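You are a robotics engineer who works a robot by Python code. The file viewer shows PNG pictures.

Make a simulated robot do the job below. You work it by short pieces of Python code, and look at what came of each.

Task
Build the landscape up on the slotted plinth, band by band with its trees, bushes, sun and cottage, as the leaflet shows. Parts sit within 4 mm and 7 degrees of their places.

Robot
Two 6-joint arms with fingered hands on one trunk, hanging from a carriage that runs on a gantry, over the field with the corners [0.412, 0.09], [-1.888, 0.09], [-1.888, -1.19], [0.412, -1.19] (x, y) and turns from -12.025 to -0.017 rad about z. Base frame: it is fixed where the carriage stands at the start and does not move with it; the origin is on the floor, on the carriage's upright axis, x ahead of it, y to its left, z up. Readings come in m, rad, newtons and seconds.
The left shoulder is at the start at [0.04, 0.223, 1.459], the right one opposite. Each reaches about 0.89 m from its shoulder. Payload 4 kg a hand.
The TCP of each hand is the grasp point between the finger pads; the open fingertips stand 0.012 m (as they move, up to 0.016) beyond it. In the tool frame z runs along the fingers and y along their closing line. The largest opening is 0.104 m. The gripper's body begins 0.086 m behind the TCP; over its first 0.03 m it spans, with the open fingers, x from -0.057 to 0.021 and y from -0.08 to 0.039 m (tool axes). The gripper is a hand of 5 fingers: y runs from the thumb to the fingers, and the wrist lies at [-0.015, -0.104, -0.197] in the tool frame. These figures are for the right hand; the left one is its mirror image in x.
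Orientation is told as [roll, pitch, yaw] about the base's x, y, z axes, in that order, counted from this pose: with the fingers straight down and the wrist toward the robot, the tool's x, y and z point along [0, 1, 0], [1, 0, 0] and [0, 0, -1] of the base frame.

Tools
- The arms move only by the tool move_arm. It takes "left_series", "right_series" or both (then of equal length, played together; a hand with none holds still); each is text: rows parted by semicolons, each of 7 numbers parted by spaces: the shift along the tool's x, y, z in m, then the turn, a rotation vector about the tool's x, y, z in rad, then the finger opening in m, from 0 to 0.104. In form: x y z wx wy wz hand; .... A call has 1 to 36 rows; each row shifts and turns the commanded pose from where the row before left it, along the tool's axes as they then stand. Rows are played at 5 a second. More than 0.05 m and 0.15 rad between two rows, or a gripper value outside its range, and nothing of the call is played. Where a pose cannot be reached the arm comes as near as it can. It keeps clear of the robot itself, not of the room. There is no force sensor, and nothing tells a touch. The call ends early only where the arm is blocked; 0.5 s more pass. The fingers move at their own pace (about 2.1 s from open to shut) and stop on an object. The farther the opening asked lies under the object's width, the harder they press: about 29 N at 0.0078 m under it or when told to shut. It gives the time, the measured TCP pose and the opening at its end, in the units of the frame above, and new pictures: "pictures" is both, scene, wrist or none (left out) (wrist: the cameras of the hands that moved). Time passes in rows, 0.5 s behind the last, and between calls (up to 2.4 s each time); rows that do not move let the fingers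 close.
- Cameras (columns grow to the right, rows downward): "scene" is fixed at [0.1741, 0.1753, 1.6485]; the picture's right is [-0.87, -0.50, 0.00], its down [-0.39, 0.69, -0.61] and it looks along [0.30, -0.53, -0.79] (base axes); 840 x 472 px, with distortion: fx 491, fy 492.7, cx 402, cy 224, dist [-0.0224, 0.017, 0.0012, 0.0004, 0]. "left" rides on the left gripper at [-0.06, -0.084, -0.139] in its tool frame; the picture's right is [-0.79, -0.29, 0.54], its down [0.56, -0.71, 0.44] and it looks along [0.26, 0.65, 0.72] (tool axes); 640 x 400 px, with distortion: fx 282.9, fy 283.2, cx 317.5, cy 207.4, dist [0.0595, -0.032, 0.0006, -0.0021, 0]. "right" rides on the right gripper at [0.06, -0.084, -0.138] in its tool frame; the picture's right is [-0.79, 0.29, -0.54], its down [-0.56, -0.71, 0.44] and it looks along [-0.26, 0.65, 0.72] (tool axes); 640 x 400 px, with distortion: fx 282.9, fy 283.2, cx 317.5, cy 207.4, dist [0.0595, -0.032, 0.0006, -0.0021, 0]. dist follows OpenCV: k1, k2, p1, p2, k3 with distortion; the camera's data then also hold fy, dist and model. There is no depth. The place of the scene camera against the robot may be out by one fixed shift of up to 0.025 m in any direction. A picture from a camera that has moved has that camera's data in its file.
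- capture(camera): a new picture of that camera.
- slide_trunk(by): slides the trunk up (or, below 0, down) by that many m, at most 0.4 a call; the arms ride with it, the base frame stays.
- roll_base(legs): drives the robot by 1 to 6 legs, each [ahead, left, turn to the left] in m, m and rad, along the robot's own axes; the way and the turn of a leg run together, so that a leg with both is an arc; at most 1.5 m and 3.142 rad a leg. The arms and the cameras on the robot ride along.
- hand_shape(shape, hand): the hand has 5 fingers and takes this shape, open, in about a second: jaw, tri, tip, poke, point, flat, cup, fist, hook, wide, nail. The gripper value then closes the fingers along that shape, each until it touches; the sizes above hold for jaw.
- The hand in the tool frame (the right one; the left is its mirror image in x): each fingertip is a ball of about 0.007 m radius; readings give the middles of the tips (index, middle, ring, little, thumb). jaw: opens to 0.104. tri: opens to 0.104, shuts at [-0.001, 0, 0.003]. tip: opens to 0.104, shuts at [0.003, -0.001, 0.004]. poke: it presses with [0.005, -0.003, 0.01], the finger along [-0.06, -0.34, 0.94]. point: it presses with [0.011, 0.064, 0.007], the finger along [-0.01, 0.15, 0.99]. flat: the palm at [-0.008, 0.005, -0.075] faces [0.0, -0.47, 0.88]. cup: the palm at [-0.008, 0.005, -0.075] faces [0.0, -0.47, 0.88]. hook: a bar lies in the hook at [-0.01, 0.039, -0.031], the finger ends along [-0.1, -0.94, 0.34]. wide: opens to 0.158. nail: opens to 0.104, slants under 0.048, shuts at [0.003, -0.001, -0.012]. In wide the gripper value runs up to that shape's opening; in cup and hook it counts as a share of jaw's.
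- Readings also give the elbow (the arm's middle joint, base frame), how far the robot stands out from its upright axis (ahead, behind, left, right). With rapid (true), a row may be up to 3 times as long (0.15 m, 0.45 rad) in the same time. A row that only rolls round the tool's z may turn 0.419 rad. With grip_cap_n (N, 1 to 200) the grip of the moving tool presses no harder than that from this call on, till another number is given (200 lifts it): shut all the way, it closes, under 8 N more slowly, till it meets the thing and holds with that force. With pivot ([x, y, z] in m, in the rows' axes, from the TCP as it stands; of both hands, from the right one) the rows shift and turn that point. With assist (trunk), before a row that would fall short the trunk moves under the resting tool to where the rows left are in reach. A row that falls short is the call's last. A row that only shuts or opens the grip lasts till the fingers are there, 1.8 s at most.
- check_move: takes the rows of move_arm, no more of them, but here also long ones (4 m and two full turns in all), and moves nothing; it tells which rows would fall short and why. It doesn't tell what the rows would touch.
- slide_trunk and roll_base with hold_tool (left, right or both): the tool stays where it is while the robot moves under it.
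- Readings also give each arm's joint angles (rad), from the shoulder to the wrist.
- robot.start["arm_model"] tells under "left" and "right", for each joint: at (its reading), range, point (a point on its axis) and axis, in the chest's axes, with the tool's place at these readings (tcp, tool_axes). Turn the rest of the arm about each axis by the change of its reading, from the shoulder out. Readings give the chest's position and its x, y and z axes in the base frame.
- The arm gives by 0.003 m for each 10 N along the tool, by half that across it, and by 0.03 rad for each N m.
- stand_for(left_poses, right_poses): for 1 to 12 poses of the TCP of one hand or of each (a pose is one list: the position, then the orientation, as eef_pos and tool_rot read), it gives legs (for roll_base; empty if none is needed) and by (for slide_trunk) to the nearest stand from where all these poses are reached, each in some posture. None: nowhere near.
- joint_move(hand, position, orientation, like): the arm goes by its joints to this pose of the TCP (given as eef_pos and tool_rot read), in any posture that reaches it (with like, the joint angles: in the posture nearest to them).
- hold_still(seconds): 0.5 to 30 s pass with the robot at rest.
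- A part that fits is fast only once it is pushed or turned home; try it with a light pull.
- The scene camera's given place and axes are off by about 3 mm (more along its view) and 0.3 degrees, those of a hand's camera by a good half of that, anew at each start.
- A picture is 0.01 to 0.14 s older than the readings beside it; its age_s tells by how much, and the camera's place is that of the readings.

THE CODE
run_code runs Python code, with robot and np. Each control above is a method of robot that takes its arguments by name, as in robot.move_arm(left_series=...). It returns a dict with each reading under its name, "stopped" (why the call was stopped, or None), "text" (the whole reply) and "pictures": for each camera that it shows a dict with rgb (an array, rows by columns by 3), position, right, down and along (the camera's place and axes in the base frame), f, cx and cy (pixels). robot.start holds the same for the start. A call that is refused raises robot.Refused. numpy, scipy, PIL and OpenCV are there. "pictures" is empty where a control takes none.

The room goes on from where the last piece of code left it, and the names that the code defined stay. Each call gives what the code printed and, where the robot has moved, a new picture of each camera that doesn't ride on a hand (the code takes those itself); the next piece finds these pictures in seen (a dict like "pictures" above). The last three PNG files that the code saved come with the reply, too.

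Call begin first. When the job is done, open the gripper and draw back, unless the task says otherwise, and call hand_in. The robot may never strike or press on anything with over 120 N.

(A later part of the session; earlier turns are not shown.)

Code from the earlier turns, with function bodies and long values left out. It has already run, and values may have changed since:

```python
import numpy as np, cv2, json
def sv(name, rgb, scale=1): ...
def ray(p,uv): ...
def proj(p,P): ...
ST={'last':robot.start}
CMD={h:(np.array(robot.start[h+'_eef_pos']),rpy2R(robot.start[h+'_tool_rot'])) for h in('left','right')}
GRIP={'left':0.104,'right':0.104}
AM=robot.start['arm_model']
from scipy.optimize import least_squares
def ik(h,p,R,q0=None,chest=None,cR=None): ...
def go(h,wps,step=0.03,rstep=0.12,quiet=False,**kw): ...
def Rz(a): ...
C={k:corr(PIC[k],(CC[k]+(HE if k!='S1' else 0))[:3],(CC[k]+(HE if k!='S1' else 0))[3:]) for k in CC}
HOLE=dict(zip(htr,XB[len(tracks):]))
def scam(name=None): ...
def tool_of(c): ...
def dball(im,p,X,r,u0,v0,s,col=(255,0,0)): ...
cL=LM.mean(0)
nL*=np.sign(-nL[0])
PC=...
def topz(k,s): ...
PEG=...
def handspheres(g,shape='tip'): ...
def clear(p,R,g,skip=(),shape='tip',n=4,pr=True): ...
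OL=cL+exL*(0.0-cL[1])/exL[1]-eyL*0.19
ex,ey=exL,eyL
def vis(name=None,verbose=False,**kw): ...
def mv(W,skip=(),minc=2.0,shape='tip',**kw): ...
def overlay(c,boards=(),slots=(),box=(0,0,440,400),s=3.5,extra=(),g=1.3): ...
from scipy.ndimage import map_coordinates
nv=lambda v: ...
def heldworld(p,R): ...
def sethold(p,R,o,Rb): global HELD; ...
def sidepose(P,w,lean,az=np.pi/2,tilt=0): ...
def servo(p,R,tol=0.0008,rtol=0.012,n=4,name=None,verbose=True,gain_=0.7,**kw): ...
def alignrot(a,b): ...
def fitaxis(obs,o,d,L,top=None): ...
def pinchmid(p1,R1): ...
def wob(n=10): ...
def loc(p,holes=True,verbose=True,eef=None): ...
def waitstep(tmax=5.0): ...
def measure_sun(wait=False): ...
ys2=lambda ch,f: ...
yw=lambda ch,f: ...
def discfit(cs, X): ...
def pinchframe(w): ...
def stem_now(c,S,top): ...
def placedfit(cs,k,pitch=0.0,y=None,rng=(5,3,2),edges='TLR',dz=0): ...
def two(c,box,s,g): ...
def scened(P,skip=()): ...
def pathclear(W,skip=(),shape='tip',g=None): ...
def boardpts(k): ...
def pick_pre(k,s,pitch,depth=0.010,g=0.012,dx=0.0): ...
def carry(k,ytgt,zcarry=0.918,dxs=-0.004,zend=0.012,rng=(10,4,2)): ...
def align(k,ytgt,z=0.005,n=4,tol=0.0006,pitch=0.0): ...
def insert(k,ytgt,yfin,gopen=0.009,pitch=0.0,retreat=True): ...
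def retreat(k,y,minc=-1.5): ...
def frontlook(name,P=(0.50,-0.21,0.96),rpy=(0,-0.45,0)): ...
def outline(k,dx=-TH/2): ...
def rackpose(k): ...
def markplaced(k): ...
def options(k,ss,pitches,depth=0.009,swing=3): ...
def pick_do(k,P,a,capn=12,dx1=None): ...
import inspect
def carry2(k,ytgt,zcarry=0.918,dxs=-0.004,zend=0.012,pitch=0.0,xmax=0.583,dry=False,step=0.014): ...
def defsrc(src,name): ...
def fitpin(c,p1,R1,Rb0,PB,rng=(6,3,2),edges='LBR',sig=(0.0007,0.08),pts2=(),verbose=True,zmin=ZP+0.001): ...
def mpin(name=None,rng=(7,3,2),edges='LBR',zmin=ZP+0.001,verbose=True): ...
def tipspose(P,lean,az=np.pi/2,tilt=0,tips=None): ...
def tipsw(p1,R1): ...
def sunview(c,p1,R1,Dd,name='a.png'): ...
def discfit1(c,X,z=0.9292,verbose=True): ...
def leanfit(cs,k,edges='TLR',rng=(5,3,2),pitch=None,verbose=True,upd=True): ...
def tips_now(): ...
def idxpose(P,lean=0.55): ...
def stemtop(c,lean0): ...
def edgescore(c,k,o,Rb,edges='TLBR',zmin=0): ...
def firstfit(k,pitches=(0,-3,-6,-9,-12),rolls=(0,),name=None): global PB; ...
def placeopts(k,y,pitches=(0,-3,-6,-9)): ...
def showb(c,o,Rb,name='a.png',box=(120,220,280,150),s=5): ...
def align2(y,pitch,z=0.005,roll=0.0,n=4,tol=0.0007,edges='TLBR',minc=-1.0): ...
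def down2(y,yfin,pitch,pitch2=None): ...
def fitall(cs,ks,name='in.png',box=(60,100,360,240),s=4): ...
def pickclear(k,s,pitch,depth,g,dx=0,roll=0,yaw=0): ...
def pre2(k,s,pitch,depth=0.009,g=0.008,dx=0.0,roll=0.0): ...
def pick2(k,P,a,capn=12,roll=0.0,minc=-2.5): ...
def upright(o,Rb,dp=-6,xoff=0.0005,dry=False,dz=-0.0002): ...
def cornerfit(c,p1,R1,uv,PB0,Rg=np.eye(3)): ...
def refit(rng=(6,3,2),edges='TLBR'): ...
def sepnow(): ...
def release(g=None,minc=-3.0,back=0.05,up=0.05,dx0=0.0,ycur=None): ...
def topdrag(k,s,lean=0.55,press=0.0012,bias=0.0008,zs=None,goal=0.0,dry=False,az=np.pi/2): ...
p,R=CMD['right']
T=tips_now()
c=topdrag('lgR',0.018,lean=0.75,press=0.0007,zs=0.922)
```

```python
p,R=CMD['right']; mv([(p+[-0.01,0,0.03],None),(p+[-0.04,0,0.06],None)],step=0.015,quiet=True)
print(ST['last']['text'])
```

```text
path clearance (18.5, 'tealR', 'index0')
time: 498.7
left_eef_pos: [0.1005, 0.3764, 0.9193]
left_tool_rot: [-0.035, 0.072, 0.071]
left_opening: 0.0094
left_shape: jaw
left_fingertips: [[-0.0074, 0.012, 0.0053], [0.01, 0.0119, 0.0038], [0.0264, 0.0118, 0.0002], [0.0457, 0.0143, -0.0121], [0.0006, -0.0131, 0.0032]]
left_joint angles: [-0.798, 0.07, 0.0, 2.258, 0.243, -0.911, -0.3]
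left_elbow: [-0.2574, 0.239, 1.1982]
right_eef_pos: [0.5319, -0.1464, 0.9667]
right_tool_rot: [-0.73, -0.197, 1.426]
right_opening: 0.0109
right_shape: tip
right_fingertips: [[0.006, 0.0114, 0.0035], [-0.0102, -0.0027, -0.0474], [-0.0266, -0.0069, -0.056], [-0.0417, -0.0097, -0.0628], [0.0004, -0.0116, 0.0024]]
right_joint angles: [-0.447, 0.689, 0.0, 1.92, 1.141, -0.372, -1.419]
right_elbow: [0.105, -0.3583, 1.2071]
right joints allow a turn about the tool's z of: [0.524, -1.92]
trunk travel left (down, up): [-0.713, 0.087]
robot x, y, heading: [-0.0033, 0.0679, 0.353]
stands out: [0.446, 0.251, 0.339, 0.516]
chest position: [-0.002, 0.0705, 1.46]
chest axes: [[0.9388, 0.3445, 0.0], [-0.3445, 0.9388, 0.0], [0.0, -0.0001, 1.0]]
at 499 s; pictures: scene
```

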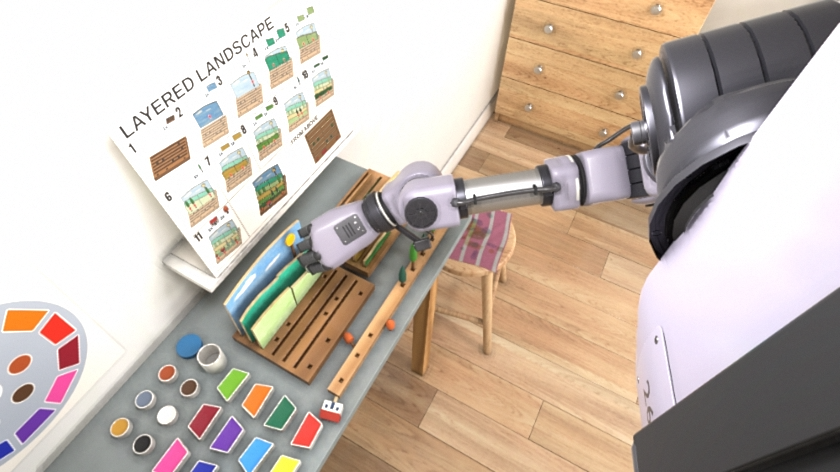

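```python
rg=np.array(AM['right']['range']); print(rg)
q_now=np.array(ST['last']['right_joint angles'])
def tryik(p,R,b,q0=None,zc=1.46):
    q,e=ik('right',p,R,q_now if q0 is None else q0,np.array([b[0],b[1],zc]),Rz(b[2])); idx=[0,1,3,4,5,6]
    return np.round(q,2),round(e*1000,1),round(float(np.minimum(q-rg[:,0],rg[:,1]-q)[idx].min()),2)
for b in ((0,0.07,0.35),(-0.05,0.0,0.35),(-0.06,-0.08,0.35),(-0.06,-0.15,0.35)):
    print(b)
    for P_ in ([0.4175,-0.4175,0.89],[0.4175,-0.376,0.89],[0.4175,-0.2925,0.89],[0.4175,-0.2925,0.96],[0.5586,-0.0387,0.893],[0.5586,-0.19,0.893],[0.5586,-0.0387,0.96]):
        print('  ',P_,tryik(*sidepose(np.array(P_),0.014,0.6),b))
```

```text
[[-1.1519  2.9671]
 [-0.4014  2.5656]
 [ 0.      0.    ]
 [ 0.0349  2.5133]
 [-2.8623  2.8623]
 [-2.0071  2.0071]
 [-3.002   3.002 ]]
(0, 0.07, 0.35)
   [0.4175, -0.4175, 0.89] (array([-0.63,  0.84,  0.  ,  0.93, -0.3 ,  0.95,  0.1 ]), np.float64(0.0), 0.52)
   [0.4175, -0.376, 0.89] (array([-0.66,  1.06,  0.  ,  1.19,  2.86, -0.76, -2.8 ]), np.float64(10.8), 0.0)
   [0.4175, -0.2925, 0.89] (array([-0.73,  1.05,  0.  ,  1.51,  2.86, -0.45, -2.79]), np.float64(4.6), 0.0)
   [0.4175, -0.2925, 0.96] (array([-1.15,  1.24,  0.  ,  1.86,  0.91,  0.42, -0.78]), np.float64(3.3), 0.0)
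   [0.5586, -0.0387, 0.893] (array([-0.13,  0.24,  0.  ,  1.66,  0.83, -0.68, -1.42]), np.float64(0.0), 0.64)
   [0.5586, -0.19, 0.893] (array([-0.26,  0.67,  0.  ,  1.58,  1.49, -0.52, -1.69]), np.float64(0.0), 0.9)
   [0.5586, -0.0387, 0.96] (array([-0.16,  0.28,  0.  ,  1.88,  0.71, -0.8 , -1.21]), np.float64(0.0), 0.63)
(-0.05, 0.0, 0.35)
   [0.4175, -0.4175, 0.89] (array([-0.57,  1.04,  0.  ,  1.27,  2.74, -0.64, -2.67]), np.float64(0.0), 0.13)
   [0.4175, -0.376, 0.89] (array([-0.59,  1.02,  0.  ,  1.43,  2.65, -0.5 , -2.59]), np.float64(0.0), 0.21)
   [0.4175, -0.2925, 0.89] (array([-0.58,  0.85,  0.  ,  1.73,  1.89, -0.29, -1.96]), np.float64(0.0), 0.57)
   [0.4175, -0.2925, 0.96] (array([-0.81,  1.11,  0.  ,  1.98,  1.52, -0.01, -1.39]), np.float64(0.0), 0.34)
   [0.5586, -0.0387, 0.893] (array([ 0.09,  0.08,  0.  ,  1.47,  0.69, -0.71, -1.45]), np.float64(0.0), 0.48)
   [0.5586, -0.19, 0.893] (array([-0.04,  0.47,  0.  ,  1.49,  1.18, -0.65, -1.58]), np.float64(0.0), 0.87)
   [0.5586, -0.0387, 0.96] (array([ 0.06,  0.09,  0.  ,  1.69,  0.58, -0.87, -1.28]), np.float64(0.0), 0.49)
(-0.06, -0.08, 0.35)
   [0.4175, -0.4175, 0.89] (array([-0.56,  0.96,  0.  ,  1.56,  2.37, -0.39, -2.35]), np.float64(0.0), 0.49)
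   [0.4175, -0.376, 0.89] (array([-0.55,  0.85,  0.  ,  1.71,  1.9 , -0.32, -1.96]), np.float64(0.0), 0.6)
   [0.4175, -0.2925, 0.89] (array([-0.47,  0.55,  0.  ,  1.83,  1.15, -0.44, -1.48]), np.float64(0.0), 0.68)
   [0.4175, -0.2925, 0.96] (array([-0.58,  0.68,  0.  ,  2.04,  0.9 , -0.41, -1.08]), np.float64(0.0), 0.47)
   [0.5586, -0.0387, 0.893] (array([ 0.2 , -0.09,  0.  ,  1.32,  0.52, -0.67, -1.43]), np.float64(0.0), 0.32)
   [0.5586, -0.19, 0.893] (array([ 0.05,  0.26,  0.  ,  1.47,  0.91, -0.7 , -1.49]), np.float64(0.0), 0.66)
   [0.5586, -0.0387, 0.96] (array([ 0.17, -0.11,  0.  ,  1.55,  0.4 , -0.85, -1.3 ]), np.float64(0.0), 0.29)
(-0.06, -0.15, 0.35)
   [0.4175, -0.4175, 0.89] (array([-0.53,  0.75,  0.  ,  1.77,  1.56, -0.34, -1.71]), np.float64(0.0), 0.62)
   [0.4175, -0.376, 0.89] (array([-0.49,  0.59,  0.  ,  1.82,  1.23, -0.41, -1.51]), np.float64(0.0), 0.67)
   [0.4175, -0.2925, 0.89] (array([-0.39,  0.3 ,  0.  ,  1.86,  0.87, -0.58, -1.41]), np.float64(0.0), 0.66)
   [0.4175, -0.2925, 0.96] (array([-0.44,  0.37,  0.  ,  2.08,  0.71, -0.66, -1.15]), np.float64(0.0), 0.44)
   [0.5586, -0.0387, 0.893] (array([ 0.29, -0.21,  0.  ,  1.17,  0.37, -0.58, -1.4 ]), np.float64(0.0), 0.19)
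   [0.5586, -0.19, 0.893] (array([ 0.11,  0.09,  0.  ,  1.43,  0.71, -0.7 , -1.46]), np.float64(0.0), 0.49)
   [0.5586, -0.0387, 0.96] (array([ 0.25, -0.26,  0.  ,  1.41,  0.25, -0.78, -1.29]), np.float64(0.0), 0.14)
at 499 s; pictures: none, as the robot has not moved
```

```python
q_a=np.array([-0.3,0.5,0,1.7,0.8,-0.7,-1.3])
for b in ((0,0.07,0.35),(-0.05,0.0,0.35),(-0.06,-0.04,0.35)):
    print(b)
    for az in (0.3,0.7,1.1):
        print('  az',az,[tryik(*sidepose(np.array(P_),0.014,0.6,az=az),b,q_a)[0].tolist() for P_ in ([0.4175,-0.4175,0.89],[0.4175,-0.2925,0.89],[0.4175,-0.2925,0.96])])
for az in (0.3,0.7,1.1,1.57):
    print(az,[clear(*sidepose(np.array([0.4175,y_,0.89]),0.014,0.6,az=az),0.022,skip=[kk],pr=False)[:2] for kk,y_ in (('t1',-0.4175),('t2',-0.376),('t3',-0.2925))])
```

```text
(0, 0.07, 0.35)
  az 0.3 [[-0.75, 0.69, 0.0, 1.47, -0.97, -0.6, 1.51], [-0.6, 0.34, 0.0, 1.65, -0.95, -0.72, 1.05], [-0.7, 0.43, 0.0, 1.93, -0.76, -0.88, 0.89]]
  az 0.7 [[-0.9, 1.02, 0.0, 1.72, 2.21, 0.51, -1.62], [-0.74, 0.58, 0.0, 1.58, -1.28, -0.37, 1.42], [-0.9, 0.74, 0.0, 1.86, -0.96, -0.54, 1.23]]
  az 1.1 [[-0.88, 0.88, 0.0, 1.51, 0.79, 0.35, -0.58], [-0.84, 0.92, 0.0, 1.86, 2.15, 0.25, -1.93], [-1.07, 1.17, 0.0, 1.7, -1.68, -0.46, 2.14]]
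(-0.05, 0.0, 0.35)
  az 0.3 [[-0.53, 0.5, 0.0, 1.52, -0.82, -0.66, 1.09], [-0.4, 0.16, 0.0, 1.59, -0.96, -0.75, 0.82], [-0.44, 0.17, 0.0, 1.87, -0.79, -0.91, 0.59]]
  az 0.7 [[-0.66, 0.74, 0.0, 1.41, -1.39, -0.28, 1.71], [-0.52, 0.32, 0.0, 1.61, -0.88, -0.39, 0.73], [-0.6, 0.38, 0.0, 1.91, -0.59, -0.58, 0.46]]
  az 1.1 [[-0.7, 0.77, 0.0, 1.57, 0.65, 0.13, -0.56], [-0.58, 0.45, 0.0, 1.68, -0.12, -0.12, -0.12], [-0.71, 0.64, 0.0, 1.87, -0.43, -0.22, 0.37]]
(-0.06, -0.04, 0.35)
  az 0.3 [[-0.46, 0.39, 0.0, 1.54, -0.83, -0.7, 0.96], [-0.33, 0.06, 0.0, 1.56, -1.02, -0.76, 0.77], [-0.36, 0.04, 0.0, 1.83, -0.86, -0.91, 0.51]]
  az 0.7 [[-0.59, 0.6, 0.0, 1.48, -1.12, -0.3, 1.27], [-0.45, 0.2, 0.0, 1.62, -0.83, -0.42, 0.53], [-0.5, 0.21, 0.0, 1.92, -0.56, -0.62, 0.24]]
  az 1.1 [[-0.62, 0.67, 0.0, 1.55, 0.15, 0.05, -0.16], [-0.51, 0.33, 0.0, 1.74, 0.03, -0.24, -0.38], [-0.6, 0.46, 0.0, 1.97, -0.06, -0.39, -0.17]]
0.3 [[(23.6, 't2', 'index1'), (63.2, 'strip', 'thumb0')], [(26.7, 't1', 'thumb0'), (32.6, 'd1', 'index0')], [(30.7, 'd1', 'thumb0'), (32.6, 'd2', 'index0')]]
0.7 [[(11.5, 't2', 'index1'), (54.3, 'd1', 'index1')], [(18.7, 't1', 'thumb0'), (24.3, 'd1', 'index0')], [(23.3, 'd1', 'thumb0'), (24.3, 'd2', 'index0')]]
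1.1 [[(3.0, 't2', 'index1'), (50.2, 'd1', 'index1')], [(11.3, 't1', 'thumb0'), (17.1, 'd1', 'index0')], [(16.0, 'd1', 'thumb0'), (17.1, 'd2', 'index0')]]
1.57 [[(4.7, 't2', 'index0'), (51.1, 'd1', 'index0')], [(4.5, 't1', 'thumb0'), (14.3, 'd1', 'index0')], [(10.2, 'd1', 'thumb0'), (14.3, 'd2', 'index0')]]
at 499 s; pictures: none, as the robot has not moved
```

```python
AZ=0.3
W=[sidepose(np.array([0.50,-0.2,0.985]),0.014,0.6,az=1.0)+(0.024,),sidepose(np.array([0.43,-0.2925,0.975]),0.014,0.6,az=AZ),sidepose(np.array([0.4175,-0.2925,0.935]),0.014,0.6,az=AZ)]
mv(W,step=0.02,quiet=True); print(ST['last']['right_joint angles'])
c,(p1,R1)=vis('tr_a',verbose=True); print(tipsw(p1,R1),sepnow())
ex=[]
for kk,v in PEG.items():
    if v['kind']!='sun': ex+=[np.array([[*v['pos'],0.817],[*v['pos'],{'t':0.909,'d':0.886}[v['kind']]]])]
sv('a.png',overlay(c,box=(0,0,640,400),s=2.3,extra=ex))
```

```text
path clearance (23.0, 't3', 'thumb0')
[-0.663, 0.393, 0.0, 1.822, -0.829, -0.815, 0.942]
loc: leaf 21 holes ['t3', 'd2', 'b2'] slots 19 corr [ 0.8 -0.7 -0.2 -0.2 -0.9  0.6] rms 0.1 0.12
[[ 0.4371 -0.2883  0.936 ]
 [ 0.3994 -0.2956  0.9348]] 0.03838580466787169
at 503 s; pictures: scene, a.png
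```

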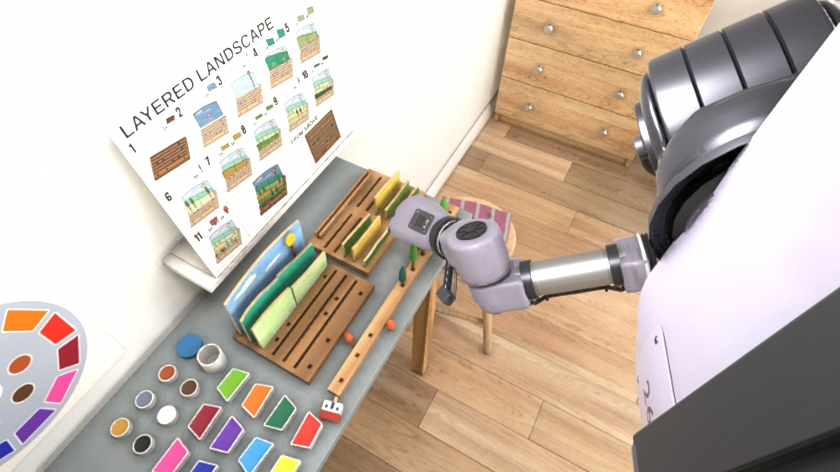

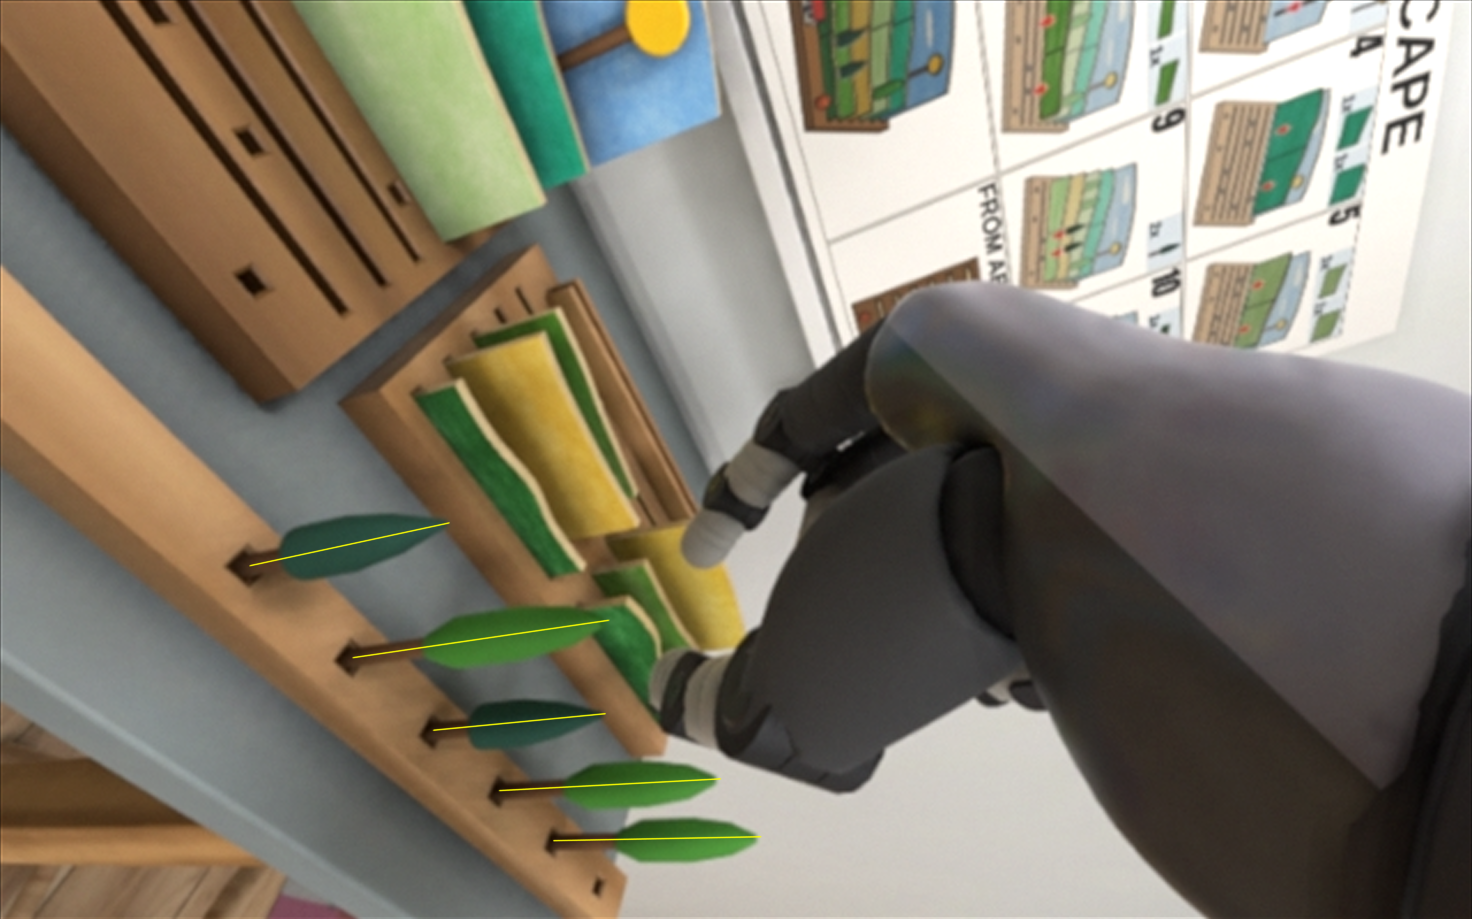

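```python
def greenness(c):
    f=c['rgb'].astype('f4')+4; s=f.sum(2); return (f[...,1]-f[...,0])/s
def crownmarks(c,A,d,ts,rmax=0.011,thr=0.05):
    g=greenness(c); out=[]
    for t_ in ts:
        P=A+d*t_; u=proj(c,[P,P+d*0.001]); T=nv(u[1]-u[0]); N=np.array([T[1],-T[0]])
        e=nv(np.cross(d,P-c['position'])); sc=abs((proj(c,P+e*0.001)[0]-u[0])@N)/0.001
        ss=np.arange(-rmax*sc-2,rmax*sc+2,0.2); L=u[0]+ss[:,None]*N; v=map_coordinates(g,[L[:,1],L[:,0]],order=1); j=len(ss)//2
        j=j-10+np.argmax(v[j-10:j+11]); fg=v[j]
        if fg<thr+0.02: continue
        lo,hi=v[:6].mean(),v[-6:].mean()
        if max(lo,hi)>fg-0.05: continue
        a=j
        while a>0 and v[a]>(fg+lo)/2*0.9: a-=1
        b=j
        while b<len(v)-1 and v[b]>(fg+hi)/2*0.9: b+=1
        out.append((u[0]+N*(ss[a]+ss[b])/2,(ss[b]-ss[a]-0.2)/sc,t_,(ss[a]+ss[b])/2/sc))
    return out
sc=scam()
for kk in ('t3','t2','t1','d2','d1'):
    A=np.array([*PEG[kk]['pos'],0.817]); m=crownmarks(c,A,np.array([0,0,1.]),np.arange(0.01,0.095,0.006))
    print(kk,[(round(0.817+x[2],3),round(x[1]*1000,1),round(x[3]*1000,1)) for x in m])
    m=crownmarks(sc,A,np.array([0,0,1.]),np.arange(0.03,0.08,0.008)); print('   scene',[(round(0.817+x[2],3),round(x[1]*1000,1),round(x[3]*1000,1)) for x in m])
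sv('a.png',overlay(c,box=(80,200,270,190),s=5.5))
```

```text
t3 [(np.float64(0.845), np.float64(8.5), np.float64(-3.2)), (np.float64(0.851), np.float64(10.3), np.float64(-0.7)), (np.float64(0.857), np.float64(13.9), np.float64(-0.4)), (np.float64(0.863), np.float64(14.5), np.float64(-0.2)), (np.float64(0.869), np.float64(14.6), np.float64(-0.1)), (np.float64(0.875), np.float64(15.2), np.float64(0.0)), (np.float64(0.881), np.float64(14.4), np.float64(-0.1)), (np.float64(0.887), np.float64(12.8), np.float64(-0.1)), (np.float64(0.893), np.float64(11.0), np.float64(-0.2)), (np.float64(0.899), np.float64(8.8), np.float64(0.0)), (np.float64(0.905), np.float64(8.8), np.float64(-1.0))]
   scene [(np.float64(0.847), np.float64(8.6), np.float64(-0.3)), (np.float64(0.855), np.float64(12.8), np.float64(-0.2)), (np.float64(0.863), np.float64(13.5), np.float64(-0.2)), (np.float64(0.871), np.float64(13.7), np.float64(-0.5)), (np.float64(0.879), np.float64(13.7), np.float64(-0.6)), (np.float64(0.887), np.float64(13.2), np.float64(-0.8)), (np.float64(0.895), np.float64(10.5), np.float64(0.0))]
t2 [(np.float64(0.851), np.float64(9.4), np.float64(-1.1)), (np.float64(0.857), np.float64(13.3), np.float64(-1.0)), (np.float64(0.863), np.float64(14.0), np.float64(-0.7)), (np.float64(0.869), np.float64(14.1), np.float64(-0.5)), (np.float64(0.875), np.float64(14.5), np.float64(-0.0)), (np.float64(0.881), np.float64(13.2), np.float64(-0.3)), (np.float64(0.887), np.float64(12.1), np.float64(-0.2)), (np.float64(0.893), np.float64(10.1), np.float64(-0.3)), (np.float64(0.899), np.float64(7.6), np.float64(-0.2)), (np.float64(0.905), np.float64(3.5), np.float64(-0.4))]
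   scene []
t1 [(np.float64(0.863), np.float64(12.6), np.float64(-1.3)), (np.float64(0.869), np.float64(13.0), np.float64(-1.2)), (np.float64(0.875), np.float64(13.4), np.float64(-1.0)), (np.float64(0.881), np.float64(13.4), np.float64(-0.9)), (np.float64(0.887), np.float64(12.1), np.float64(-0.8)), (np.float64(0.893), np.float64(10.9), np.float64(-0.8)), (np.float64(0.899), np.float64(8.0), np.float64(-0.8)), (np.float64(0.905), np.float64(3.7), np.float64(-0.8))]
   scene [(np.float64(0.879), np.float64(10.1), np.float64(-3.3)), (np.float64(0.887), np.float64(13.3), np.float64(-1.3)), (np.float64(0.895), np.float64(12.0), np.float64(-1.6))]
d2 [(np.float64(0.833), np.float64(11.5), np.float64(0.1)), (np.float64(0.839), np.float64(13.8), np.float64(0.1)), (np.float64(0.845), np.float64(14.7), np.float64(-0.2)), (np.float64(0.851), np.float64(14.0), np.float64(0.0)), (np.float64(0.857), np.float64(13.2), np.float64(0.0)), (np.float64(0.863), np.float64(11.7), np.float64(0.1)), (np.float64(0.869), np.float64(10.0), np.float64(0.1)), (np.float64(0.875), np.float64(7.1), np.float64(0.2)), (np.float64(0.881), np.float64(4.3), np.float64(0.3)), (np.float64(0.905), np.float64(17.7), np.float64(2.4))]
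   scene [(np.float64(0.847), np.float64(12.6), np.float64(0.0)), (np.float64(0.855), np.float64(12.1), np.float64(0.2)), (np.float64(0.863), np.float64(10.1), np.float64(0.3)), (np.float64(0.871), np.float64(8.6), np.float64(-0.2)), (np.float64(0.879), np.float64(7.8), np.float64(-1.0))]
d1 [(np.float64(0.833), np.float64(6.8), np.float64(-2.1)), (np.float64(0.839), np.float64(13.5), np.float64(-0.5)), (np.float64(0.845), np.float64(14.3), np.float64(-0.8)), (np.float64(0.851), np.float64(14.2), np.float64(-0.7)), (np.float64(0.857), np.float64(13.2), np.float64(-0.5)), (np.float64(0.863), np.float64(11.7), np.float64(-0.5)), (np.float64(0.869), np.float64(9.6), np.float64(-0.3)), (np.float64(0.875), np.float64(7.9), np.float64(0.2)), (np.float64(0.881), np.float64(3.6), np.float64(-0.4))]
   scene []
at 503 s; pictures: a.png
```

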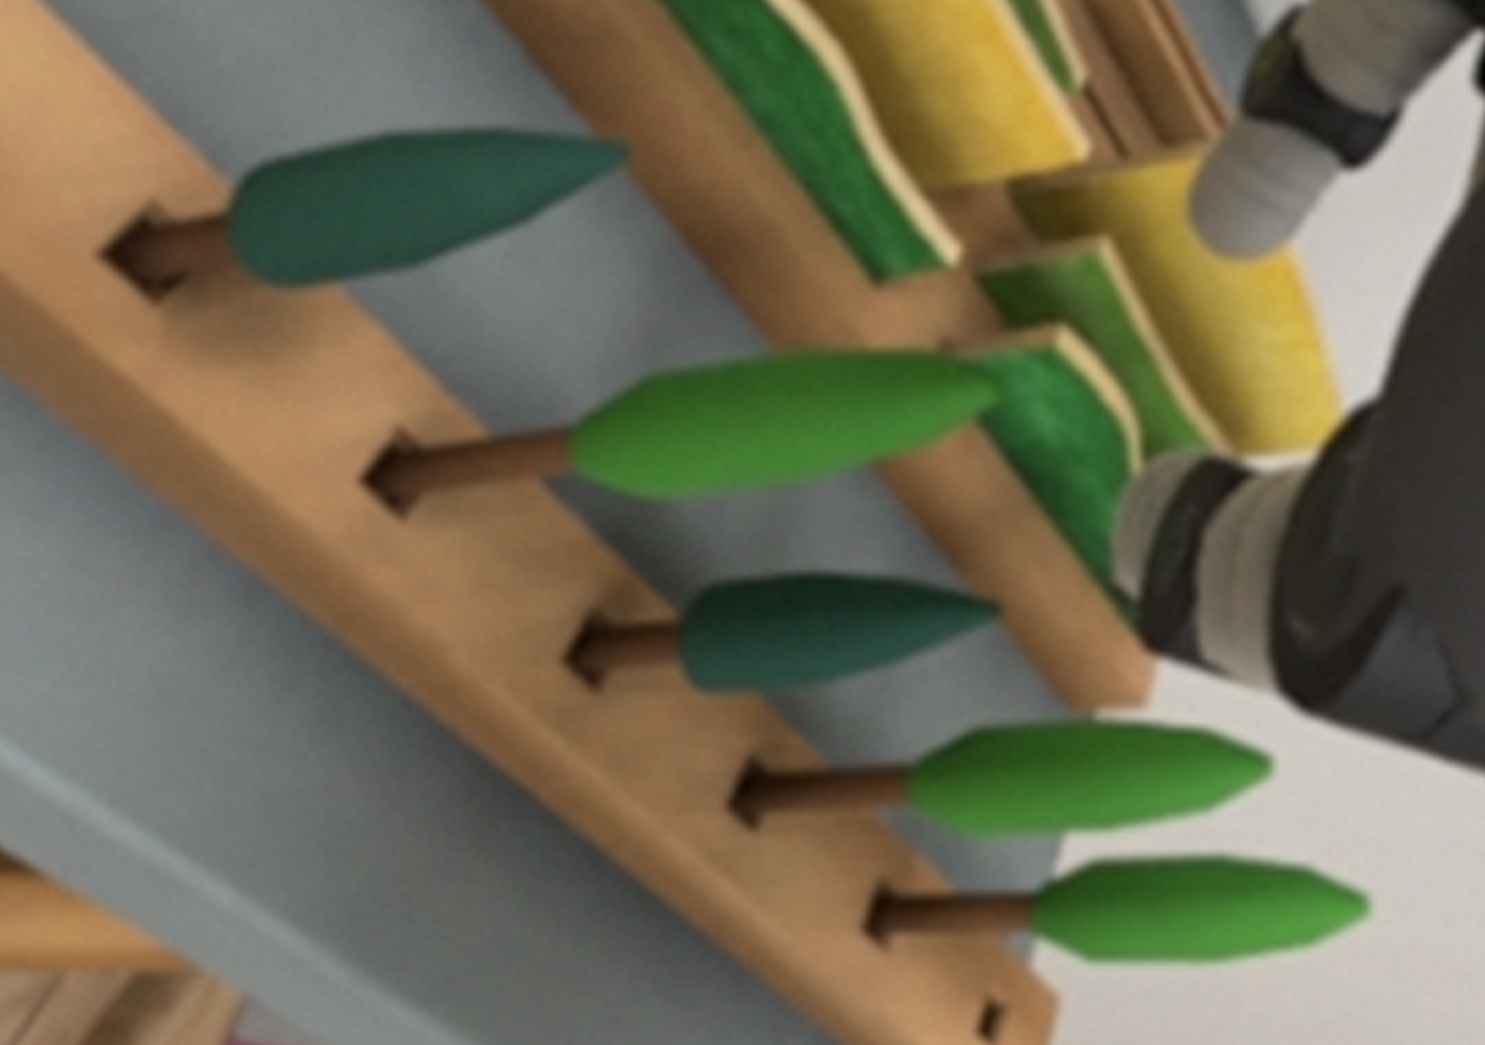

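```python
PROF={'t':(np.array([0.805,0.847,0.849,0.857,0.865,0.878,0.887,0.893,0.899,0.906,0.9085]),np.array([0.003,0.003,0.0045,0.0068,0.0073,0.0073,0.0062,0.0053,0.004,0.002,0.0005])),
      'd':(np.array([0.805,0.831,0.833,0.839,0.847,0.857,0.863,0.869,0.875,0.881,0.886]),np.array([0.003,0.003,0.0055,0.007,0.0073,0.0066,0.0059,0.005,0.0037,0.002,0.0005]))}
src=inspect.getsource(scened)
old=src[src.index("            zt={'t':0.909"):src.index("    return {k:d")]
new="""            zz,rs=PROF[v['kind']]; zq=np.arange(zz[0],zz[-1]+1e-4,0.002); rq=np.interp(zq,zz,rs); dzq=P[:,2][:,None]-(zq+v.get('dz',0))[None]
            dr=rr[:,None]-rq[None]; D[k]=np.where((dr.min(1)<0)&(np.abs(dzq).min(1)<0.0011),dr[np.arange(len(P)),np.abs(dzq).argmin(1)],np.hypot(np.maximum(dr,0),dzq).min(1))
"""
defsrc(src.replace(old,new),'scened')
def treeaxis(kk,cs):
    v=PEG[kk]; A=np.array([*v['pos'],0.812]); d=np.array([0,0,1.]); ts=np.arange(0.047,0.088,0.005) if v['kind']=='t' else np.arange(0.027,0.062,0.005)
    obs=[(c_,[m[0] for m in crownmarks(c_,A,d,ts) if abs(m[1]-2*np.interp(0.812+m[2],*PROF[v['kind']]))<0.0025]) for c_ in cs]
    def f(x):
        r=[]
        for c_,us in obs:
            for u in us:
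                O_,v_=ray(c_,u); n_=nv(np.cross(v_,d)); r.append((A+[x[0],x[1],0]-O_)@n_/(0.0003 if c_['rgb'].shape[0]==400 else 0.0006)/np.sqrt(max(len(us),1)/3))
        return np.r_[r,x/0.002]
    s=least_squares(f,np.zeros(2),loss='soft_l1',x_scale=1e-3); print(kk,'shift mm',np.round(s.x*1000,1),[len(u) for _,u in obs]); return A[:2]+s.x
xy=treeaxis('t3',[c,sc])
for lean in (0.55,0.65,0.75):
    for zg in (0.878,0.884):
        w=2*np.interp(zg,*PROF['t'])
        S_,r_,N_=handspheres(w-0.003); p_,R_=sidepose(np.array([*PEG['t3']['pos'],zg]),w,lean,az=AZ); P_=p_+S_@R_.T; d_=scened(P_)['t3']-r_; ok=[i for i,n_ in enumerate(N_) if n_ not in('index0','thumb0')]; i=ok[np.argmin(d_[ok])]
        PEG['tmp']={'pos':np.array(HOLE['t1'][:2]),'kind':'t','dz':0.003}
        a_=[clear(*sidepose(np.array([*HOLE['t2'][:2],zg+0.003]),w,lean),g_,pr=False)[:3] for g_ in (w-0.003,w+0.007)]; del PEG['tmp']
        print(lean,zg,'self',round(d_[i]*1000,1),N_[i],a_)
```

```text
t3 shift mm [-0.5  0.3] [9, 9]
0.55 0.878 self 1.9 middle0 [[(1.2, 'tmp', 'index0'), (1.8, 'lgL', 'thumb0'), (17.6, 'lgR', 'thumb0')], [(-3.2, 'tmp', 'index0'), (1.1, 'lgL', 'index0'), (13.7, 'lgR', 'thumb0')]]
0.55 0.884 self 7.3 middle0 [[(1.8, 'lgL', 'thumb0'), (2.9, 'tmp', 'index0'), (19.3, 'lgR', 'thumb0')], [(-1.6, 'tmp', 'index0'), (1.1, 'lgL', 'index0'), (14.7, 'lgR', 'thumb0')]]
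0.65 0.878 self 3.7 middle0 [[(1.7, 'lgL', 'thumb0'), (1.7, 'tmp', 'index0'), (17.9, 'lgR', 'thumb0')], [(-2.8, 'tmp', 'index0'), (1.2, 'lgL', 'index0'), (13.9, 'lgR', 'thumb0')]]
0.65 0.884 self 8.2 middle0 [[(1.7, 'lgL', 'thumb0'), (3.2, 'tmp', 'index0'), (19.4, 'lgR', 'thumb0')], [(-1.2, 'tmp', 'index0'), (1.2, 'lgL', 'index0'), (14.7, 'lgR', 'thumb0')]]
0.75 0.878 self 6.0 middle1 [[(1.7, 'lgL', 'thumb0'), (2.0, 'tmp', 'index0'), (18.1, 'lgR', 'thumb0')], [(-2.2, 'tmp', 'index0'), (1.3, 'lgL', 'index0'), (13.9, 'lgR', 'thumb0')]]
0.75 0.884 self 9.6 middle0 [[(1.6, 'lgL', 'thumb0'), (3.5, 'tmp', 'index0'), (19.5, 'lgR', 'thumb0')], [(-0.7, 'tmp', 'index0'), (1.3, 'lgL', 'index0'), (14.7, 'lgR', 'thumb0')]]
at 503 s; pictures: none, as the robot has not moved
```

```python
LN=0.65
def treeview(c,p1,R1,A,d,kind,name='a.png',box=(130,170,230,170),s=6,extra=()):
    zz,rs=PROF[kind]; e=nv(np.cross(d,A+d*0.06-c['position'])); h=zz-zz[0]
    im=overlay(c,box=box,s=s,extra=[A+np.outer(h,d)+np.outer(rs,e),A+np.outer(h,d)-np.outer(rs,e),*extra])
    for t_ in tipsw(p1,R1): dball(im,c,t_,0.0075,box[0],box[1],s,(0,255,0))
    sv(name,im)
def treepre(kk,zg,az=AZ,g=0.022):
    v=PEG[kk]; w=2*np.interp(zg,*PROF[v['kind']]); P=np.array([*v['pos'],zg]); top=PROF[v['kind']][0][-1]
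    c=servo(*sidepose(np.array([*v['pos'],top+0.012]),w,LN,az=az),tol=0.0015,n=1,verbose=False)
    v['pos']=treeaxis(kk,[c,scam()]); P=np.array([*v['pos'],zg])
    mv([sidepose(P+[0,0,0.012],w,LN,az=az)+(g,),sidepose(P,w,LN,az=az)+(None,3)],step=0.008,minc=0.5,quiet=True)
    c=servo(*sidepose(P,w,LN,az=az),tol=0.0008,n=3); p1,R1=tool_of(c); tw=tipsw(p1,R1); n_=nv(tw[0]-tw[1]); off=P-tw.mean(0)
    print('tips',tw,'axis from mid: along',round(off@n_*1000,1),'across',round(off@np.cross(n_,[0,0,1])*1000,1)); treeview(c,p1,R1,np.array([*v['pos'],0.805]),np.array([0,0,1.]),v['kind']); return P,w
kk='t3'; PEG[kk]['pos']=xy
P,w=treepre(kk,0.884)
```

```text
Traceback (most recent call last):
  File "code54", line 38, in wcam
    c=loc(cap('right'),eef=meas('right'),**kw)
  File "code64", line 10, in loc
    g,m=leafgray(q); X=[];U=[]
        ~~~~~~~~^^^
  File "code26", line 7, in leafgray
    q=dict(p); im=rect(q,OL,ex,ey,0.48,0.35,RES); g=cv2.cvtColor(im,cv2.COLOR_RGB2GRAY).astype('f4')
                  ~~~~^^^^^^^^^^^^^^^^^^^^^^^^^^
  File "code11", line 13, in rect
    U,V=np.meshgrid(u,v); P=np.array(O)+U[...,None]*np.array(ex)+V[...,None]*np.array(ey)
                                        ~~~~~~~~~~~^~~~~~~~~~~~~
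ValueError: operands could not be broadcast together with shapes (699,960,1) (5,2,3)
at 504 s; pictures: scene
```

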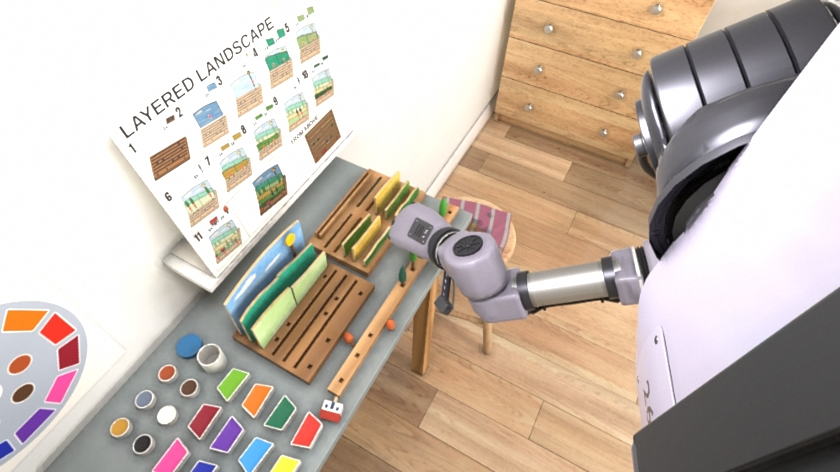

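```python
print(OL,ey,nL,cL)
import types, builtins, dis
def gl(code):
    s_=set(i.argval for i in dis.get_instructions(code) if i.opname in('LOAD_GLOBAL',))
    for c_ in code.co_consts:
        if isinstance(c_,types.CodeType): s_|=gl(c_)
    return s_
seen_=set(); todo=['vis','wcam','scam','mv','go','servo','fitboard','leanfit','overlay','clear','pathclear','sidepose','pinchpose','tool_of','base_to','armmask','rodmarks','axismarks','fitaxis','crop','sv','dball','dpoly','pre2','pick2','carry2','align2','down2','upright','release','firstfit','refit','topdrag','discfit1','ik','topview','frontview']
data=set()
while todo:
    n_=todo.pop()
    if n_ in seen_ or n_ not in globals(): continue
    seen_.add(n_); o_=globals()[n_]
    if isinstance(o_,types.FunctionType) and o_.__globals__ is globals(): todo+=list(gl(o_.__code__))
    elif not isinstance(o_,(types.ModuleType,type,types.FunctionType)): data.add(n_)
print(sorted(data))
```

```text
[ 0.7183 -0.      1.2711] [-0.2089  0.0002 -0.9779] [-0.9779  0.001   0.2089] [ 0.6783 -0.28    1.0853]
['AM', 'C', 'CC', 'CMD', 'COL', 'DEP', 'DZ', 'FEAT', 'FULL', 'FULLS', 'GH', 'GRIP', 'HE', 'HELD', 'HM', 'HOLE', 'HP', 'MOS', 'OL', 'PB', 'PC', 'PEG', 'PIC', 'PIN', 'PROF', 'R0', 'RES', 'RTB', 'SLOT', 'ST', 'TC', 'TH', 'YC', 'ZP', 'ZR', 'ZT', 'cL', 'ex', 'ey', 'k', 'nL', 'robot']
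at 504 s; pictures: none, as the robot has not moved
```

```python
ex=nv(np.cross(ey,nL)); ex*=-np.sign(ex[1]); EX0=ex.copy(); print(ex)
c,(p1,R1)=vis(verbose=True)
P,w=treepre(kk,0.884)
```

```text
[-0.001 -1.    -0.   ]
loc: leaf 19 holes ['d2', 'b2'] slots 11 corr [ 1.2 -0.8 -0.7 -0.6  0.5  1.3] rms 0.1 0.15
t3 shift mm [ 0.6 -0.7] [8, 2]
path clearance (4.7, 't3', 'index0')
 servo 0 err mm [-0.1 -1.2  0.2] mrad [-0.1  4.6 -5.2]
 servo 1 err mm [ 0.6  0.  -0.1] mrad [-0.3  3.5 -4.5]
tips [[ 0.4358 -0.2885  0.8841]
 [ 0.3997 -0.2968  0.8816]] axis from mid: along -0.1 across 0.2
at 510 s; pictures: scene, a.png
```

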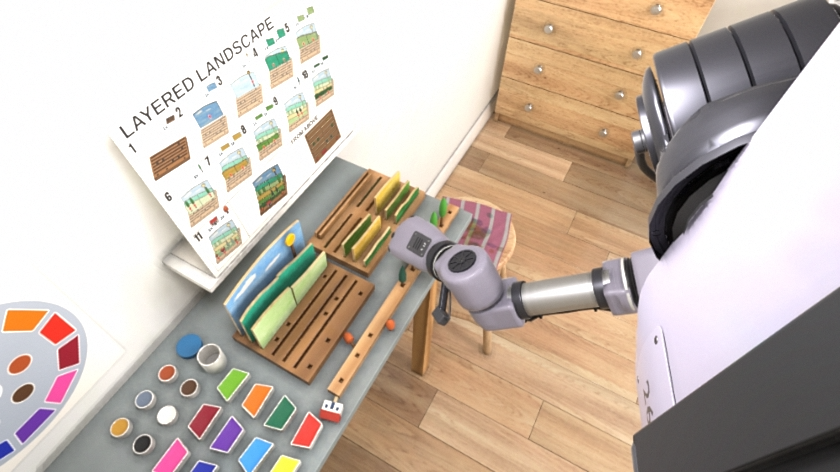

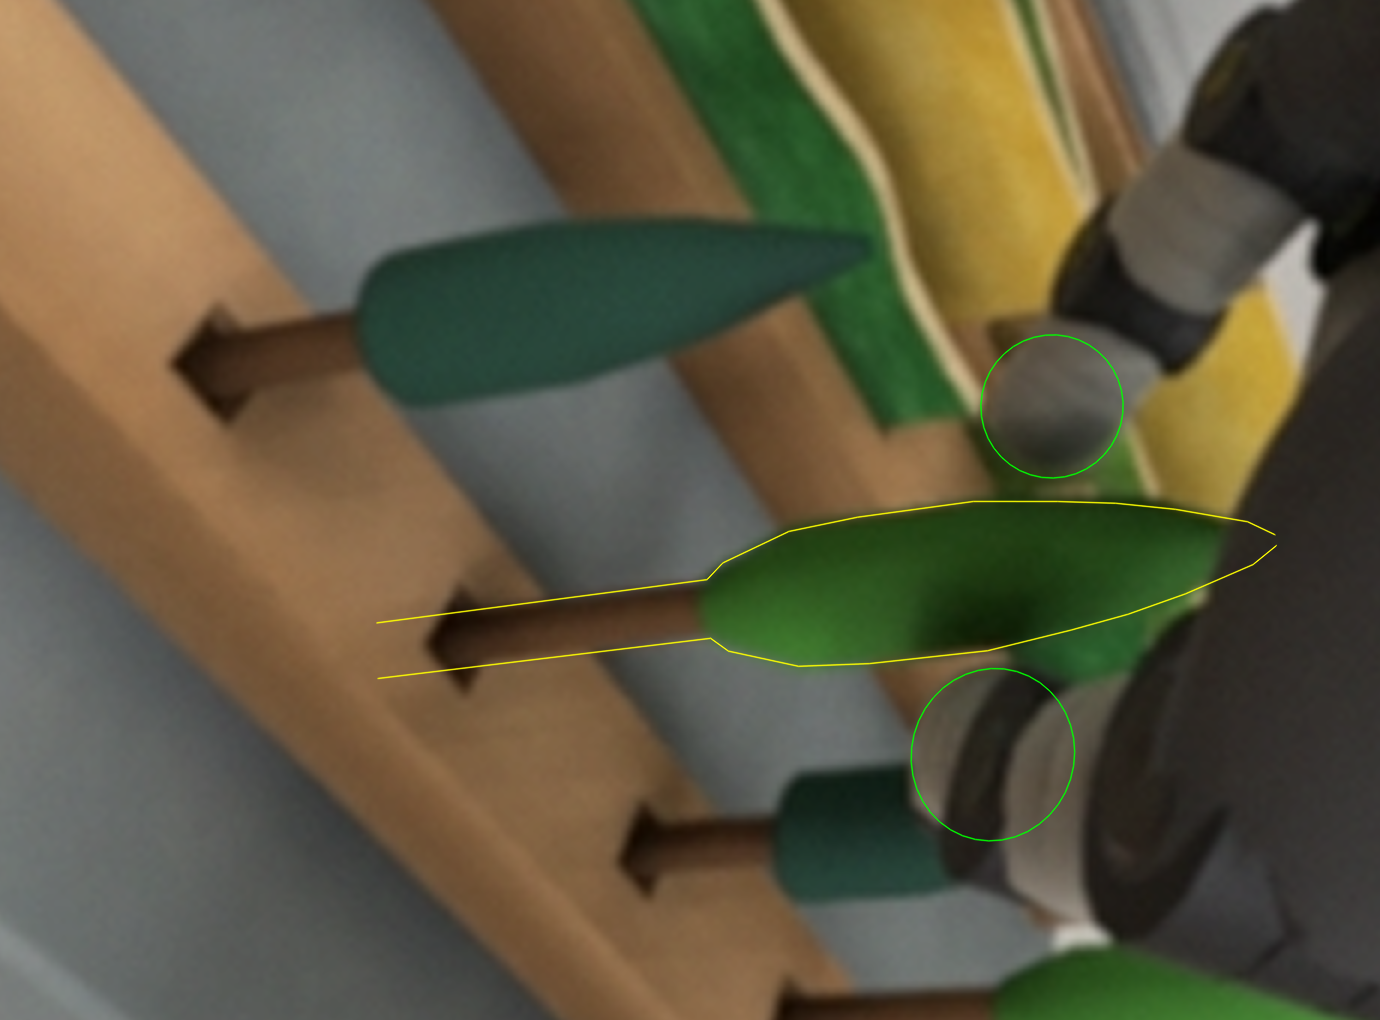

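```python
r=go('right',[(None,None,0.0,5)],grip_cap_n=8,quiet=True); c,(p1,R1)=vis(); CMD['right']=(p1,R1); print(r['right_opening'],sepnow(),tipsw(p1,R1))
A0=np.array([*PEG[kk]['pos'],0.805]); d0=np.array([0,0,1.])
treeview(c,p1,R1,A0,d0,'t',name='a.png'); C['tr_closed']=c
```

```text
0.0105 0.025101792764661256 [[ 0.429  -0.29    0.8836]
 [ 0.4045 -0.2956  0.8837]]
at 512 s; pictures: scene, a.png
```

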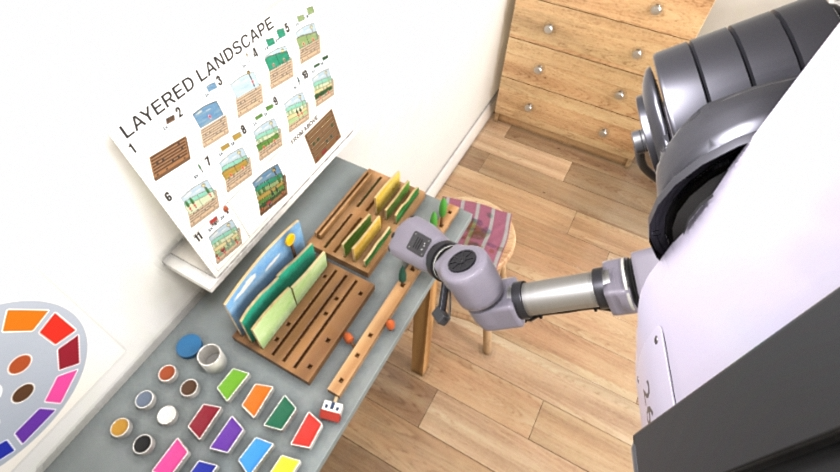

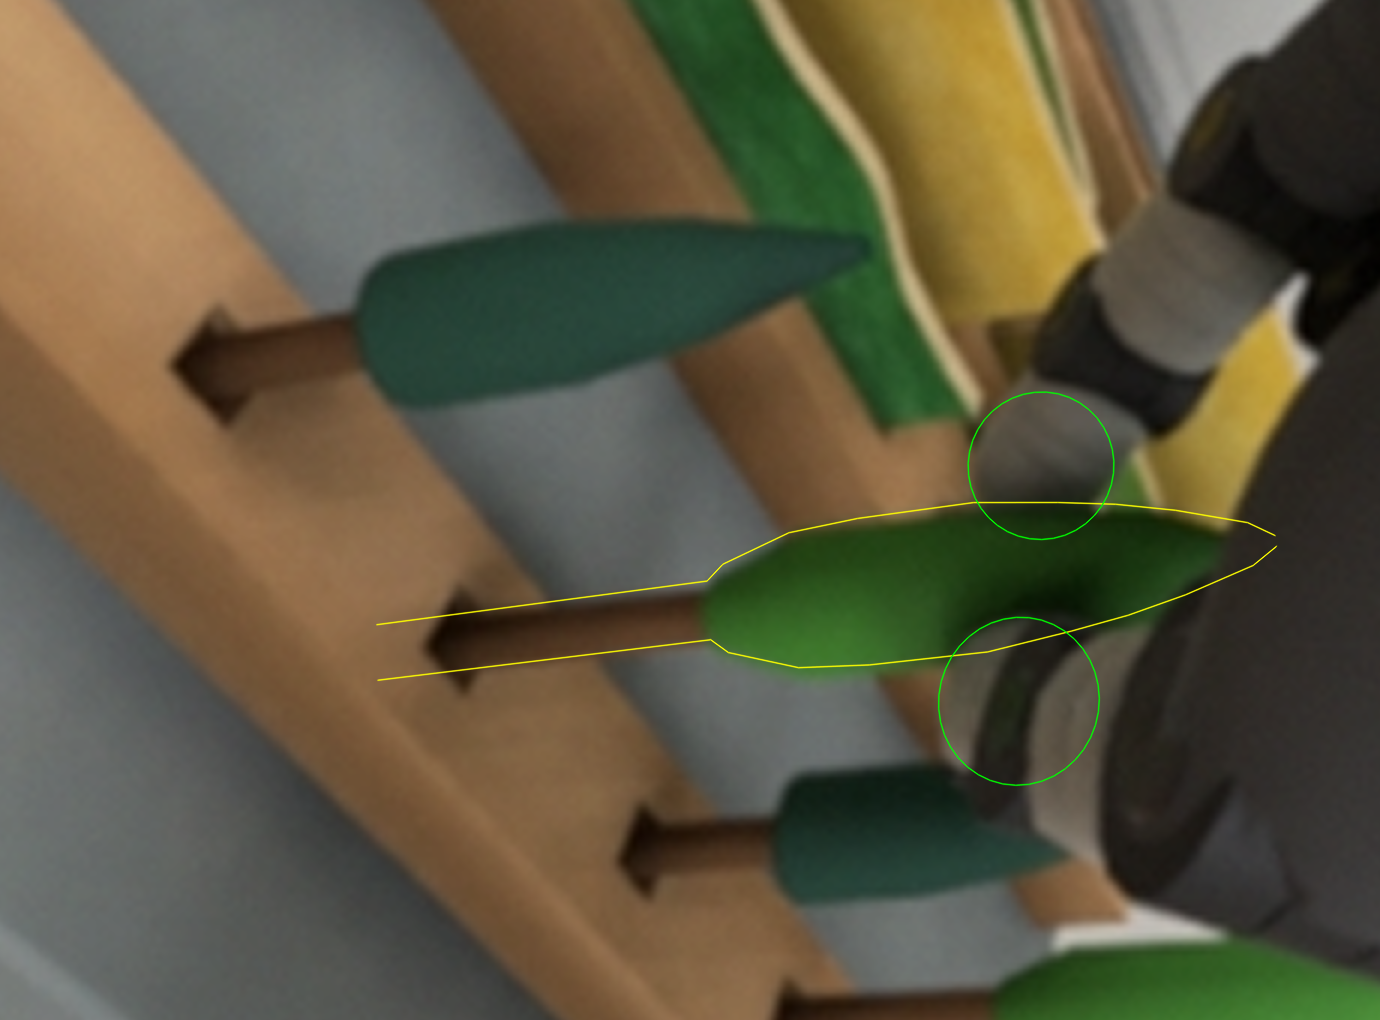

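```python
pm=pinchmid(p1,R1); d0=nv(pm-np.array([*PEG[kk]['pos'],0.811])); A0=pm-d0*(pm[2]-0.805); sethold(p1,R1,A0,alignrot(np.array([0,0,1.]),d0)); LP=pm[2]-0.805
dxy=np.r_[PEG[kk]['pos']-pm[:2],0]
go('right',[(p1+dxy*0.5+[0,0,0.003],None,None,2),(p1+dxy*0.7+[0,0,0.014],None,None,4),(p1+dxy*0.7+[0,0,0.032],None,None,3)],quiet=True)
c,(p1,R1)=vis('tr_up'); CMD['right']=(p1,R1); print(ST['last']['right_opening'],sepnow(),tipsw(p1,R1)); o,Rb=heldworld(p1,R1)
treeview(c,p1,R1,o,Rb[:,2],'t'); sc=scam(); us=proj(sc,o+[0,0,0.04])[0]
sv('c.png',overlay(sc,box=(int(us[0])-40,int(us[1])-35,80,70),s=11,extra=[np.array([o,o+Rb[:,2]*0.1])]))
```

```text
0.0104 0.025101792764661256 [[ 0.4279 -0.29    0.9153]
 [ 0.4035 -0.2956  0.9154]]
at 515 s; pictures: scene, a.png, c.png
```

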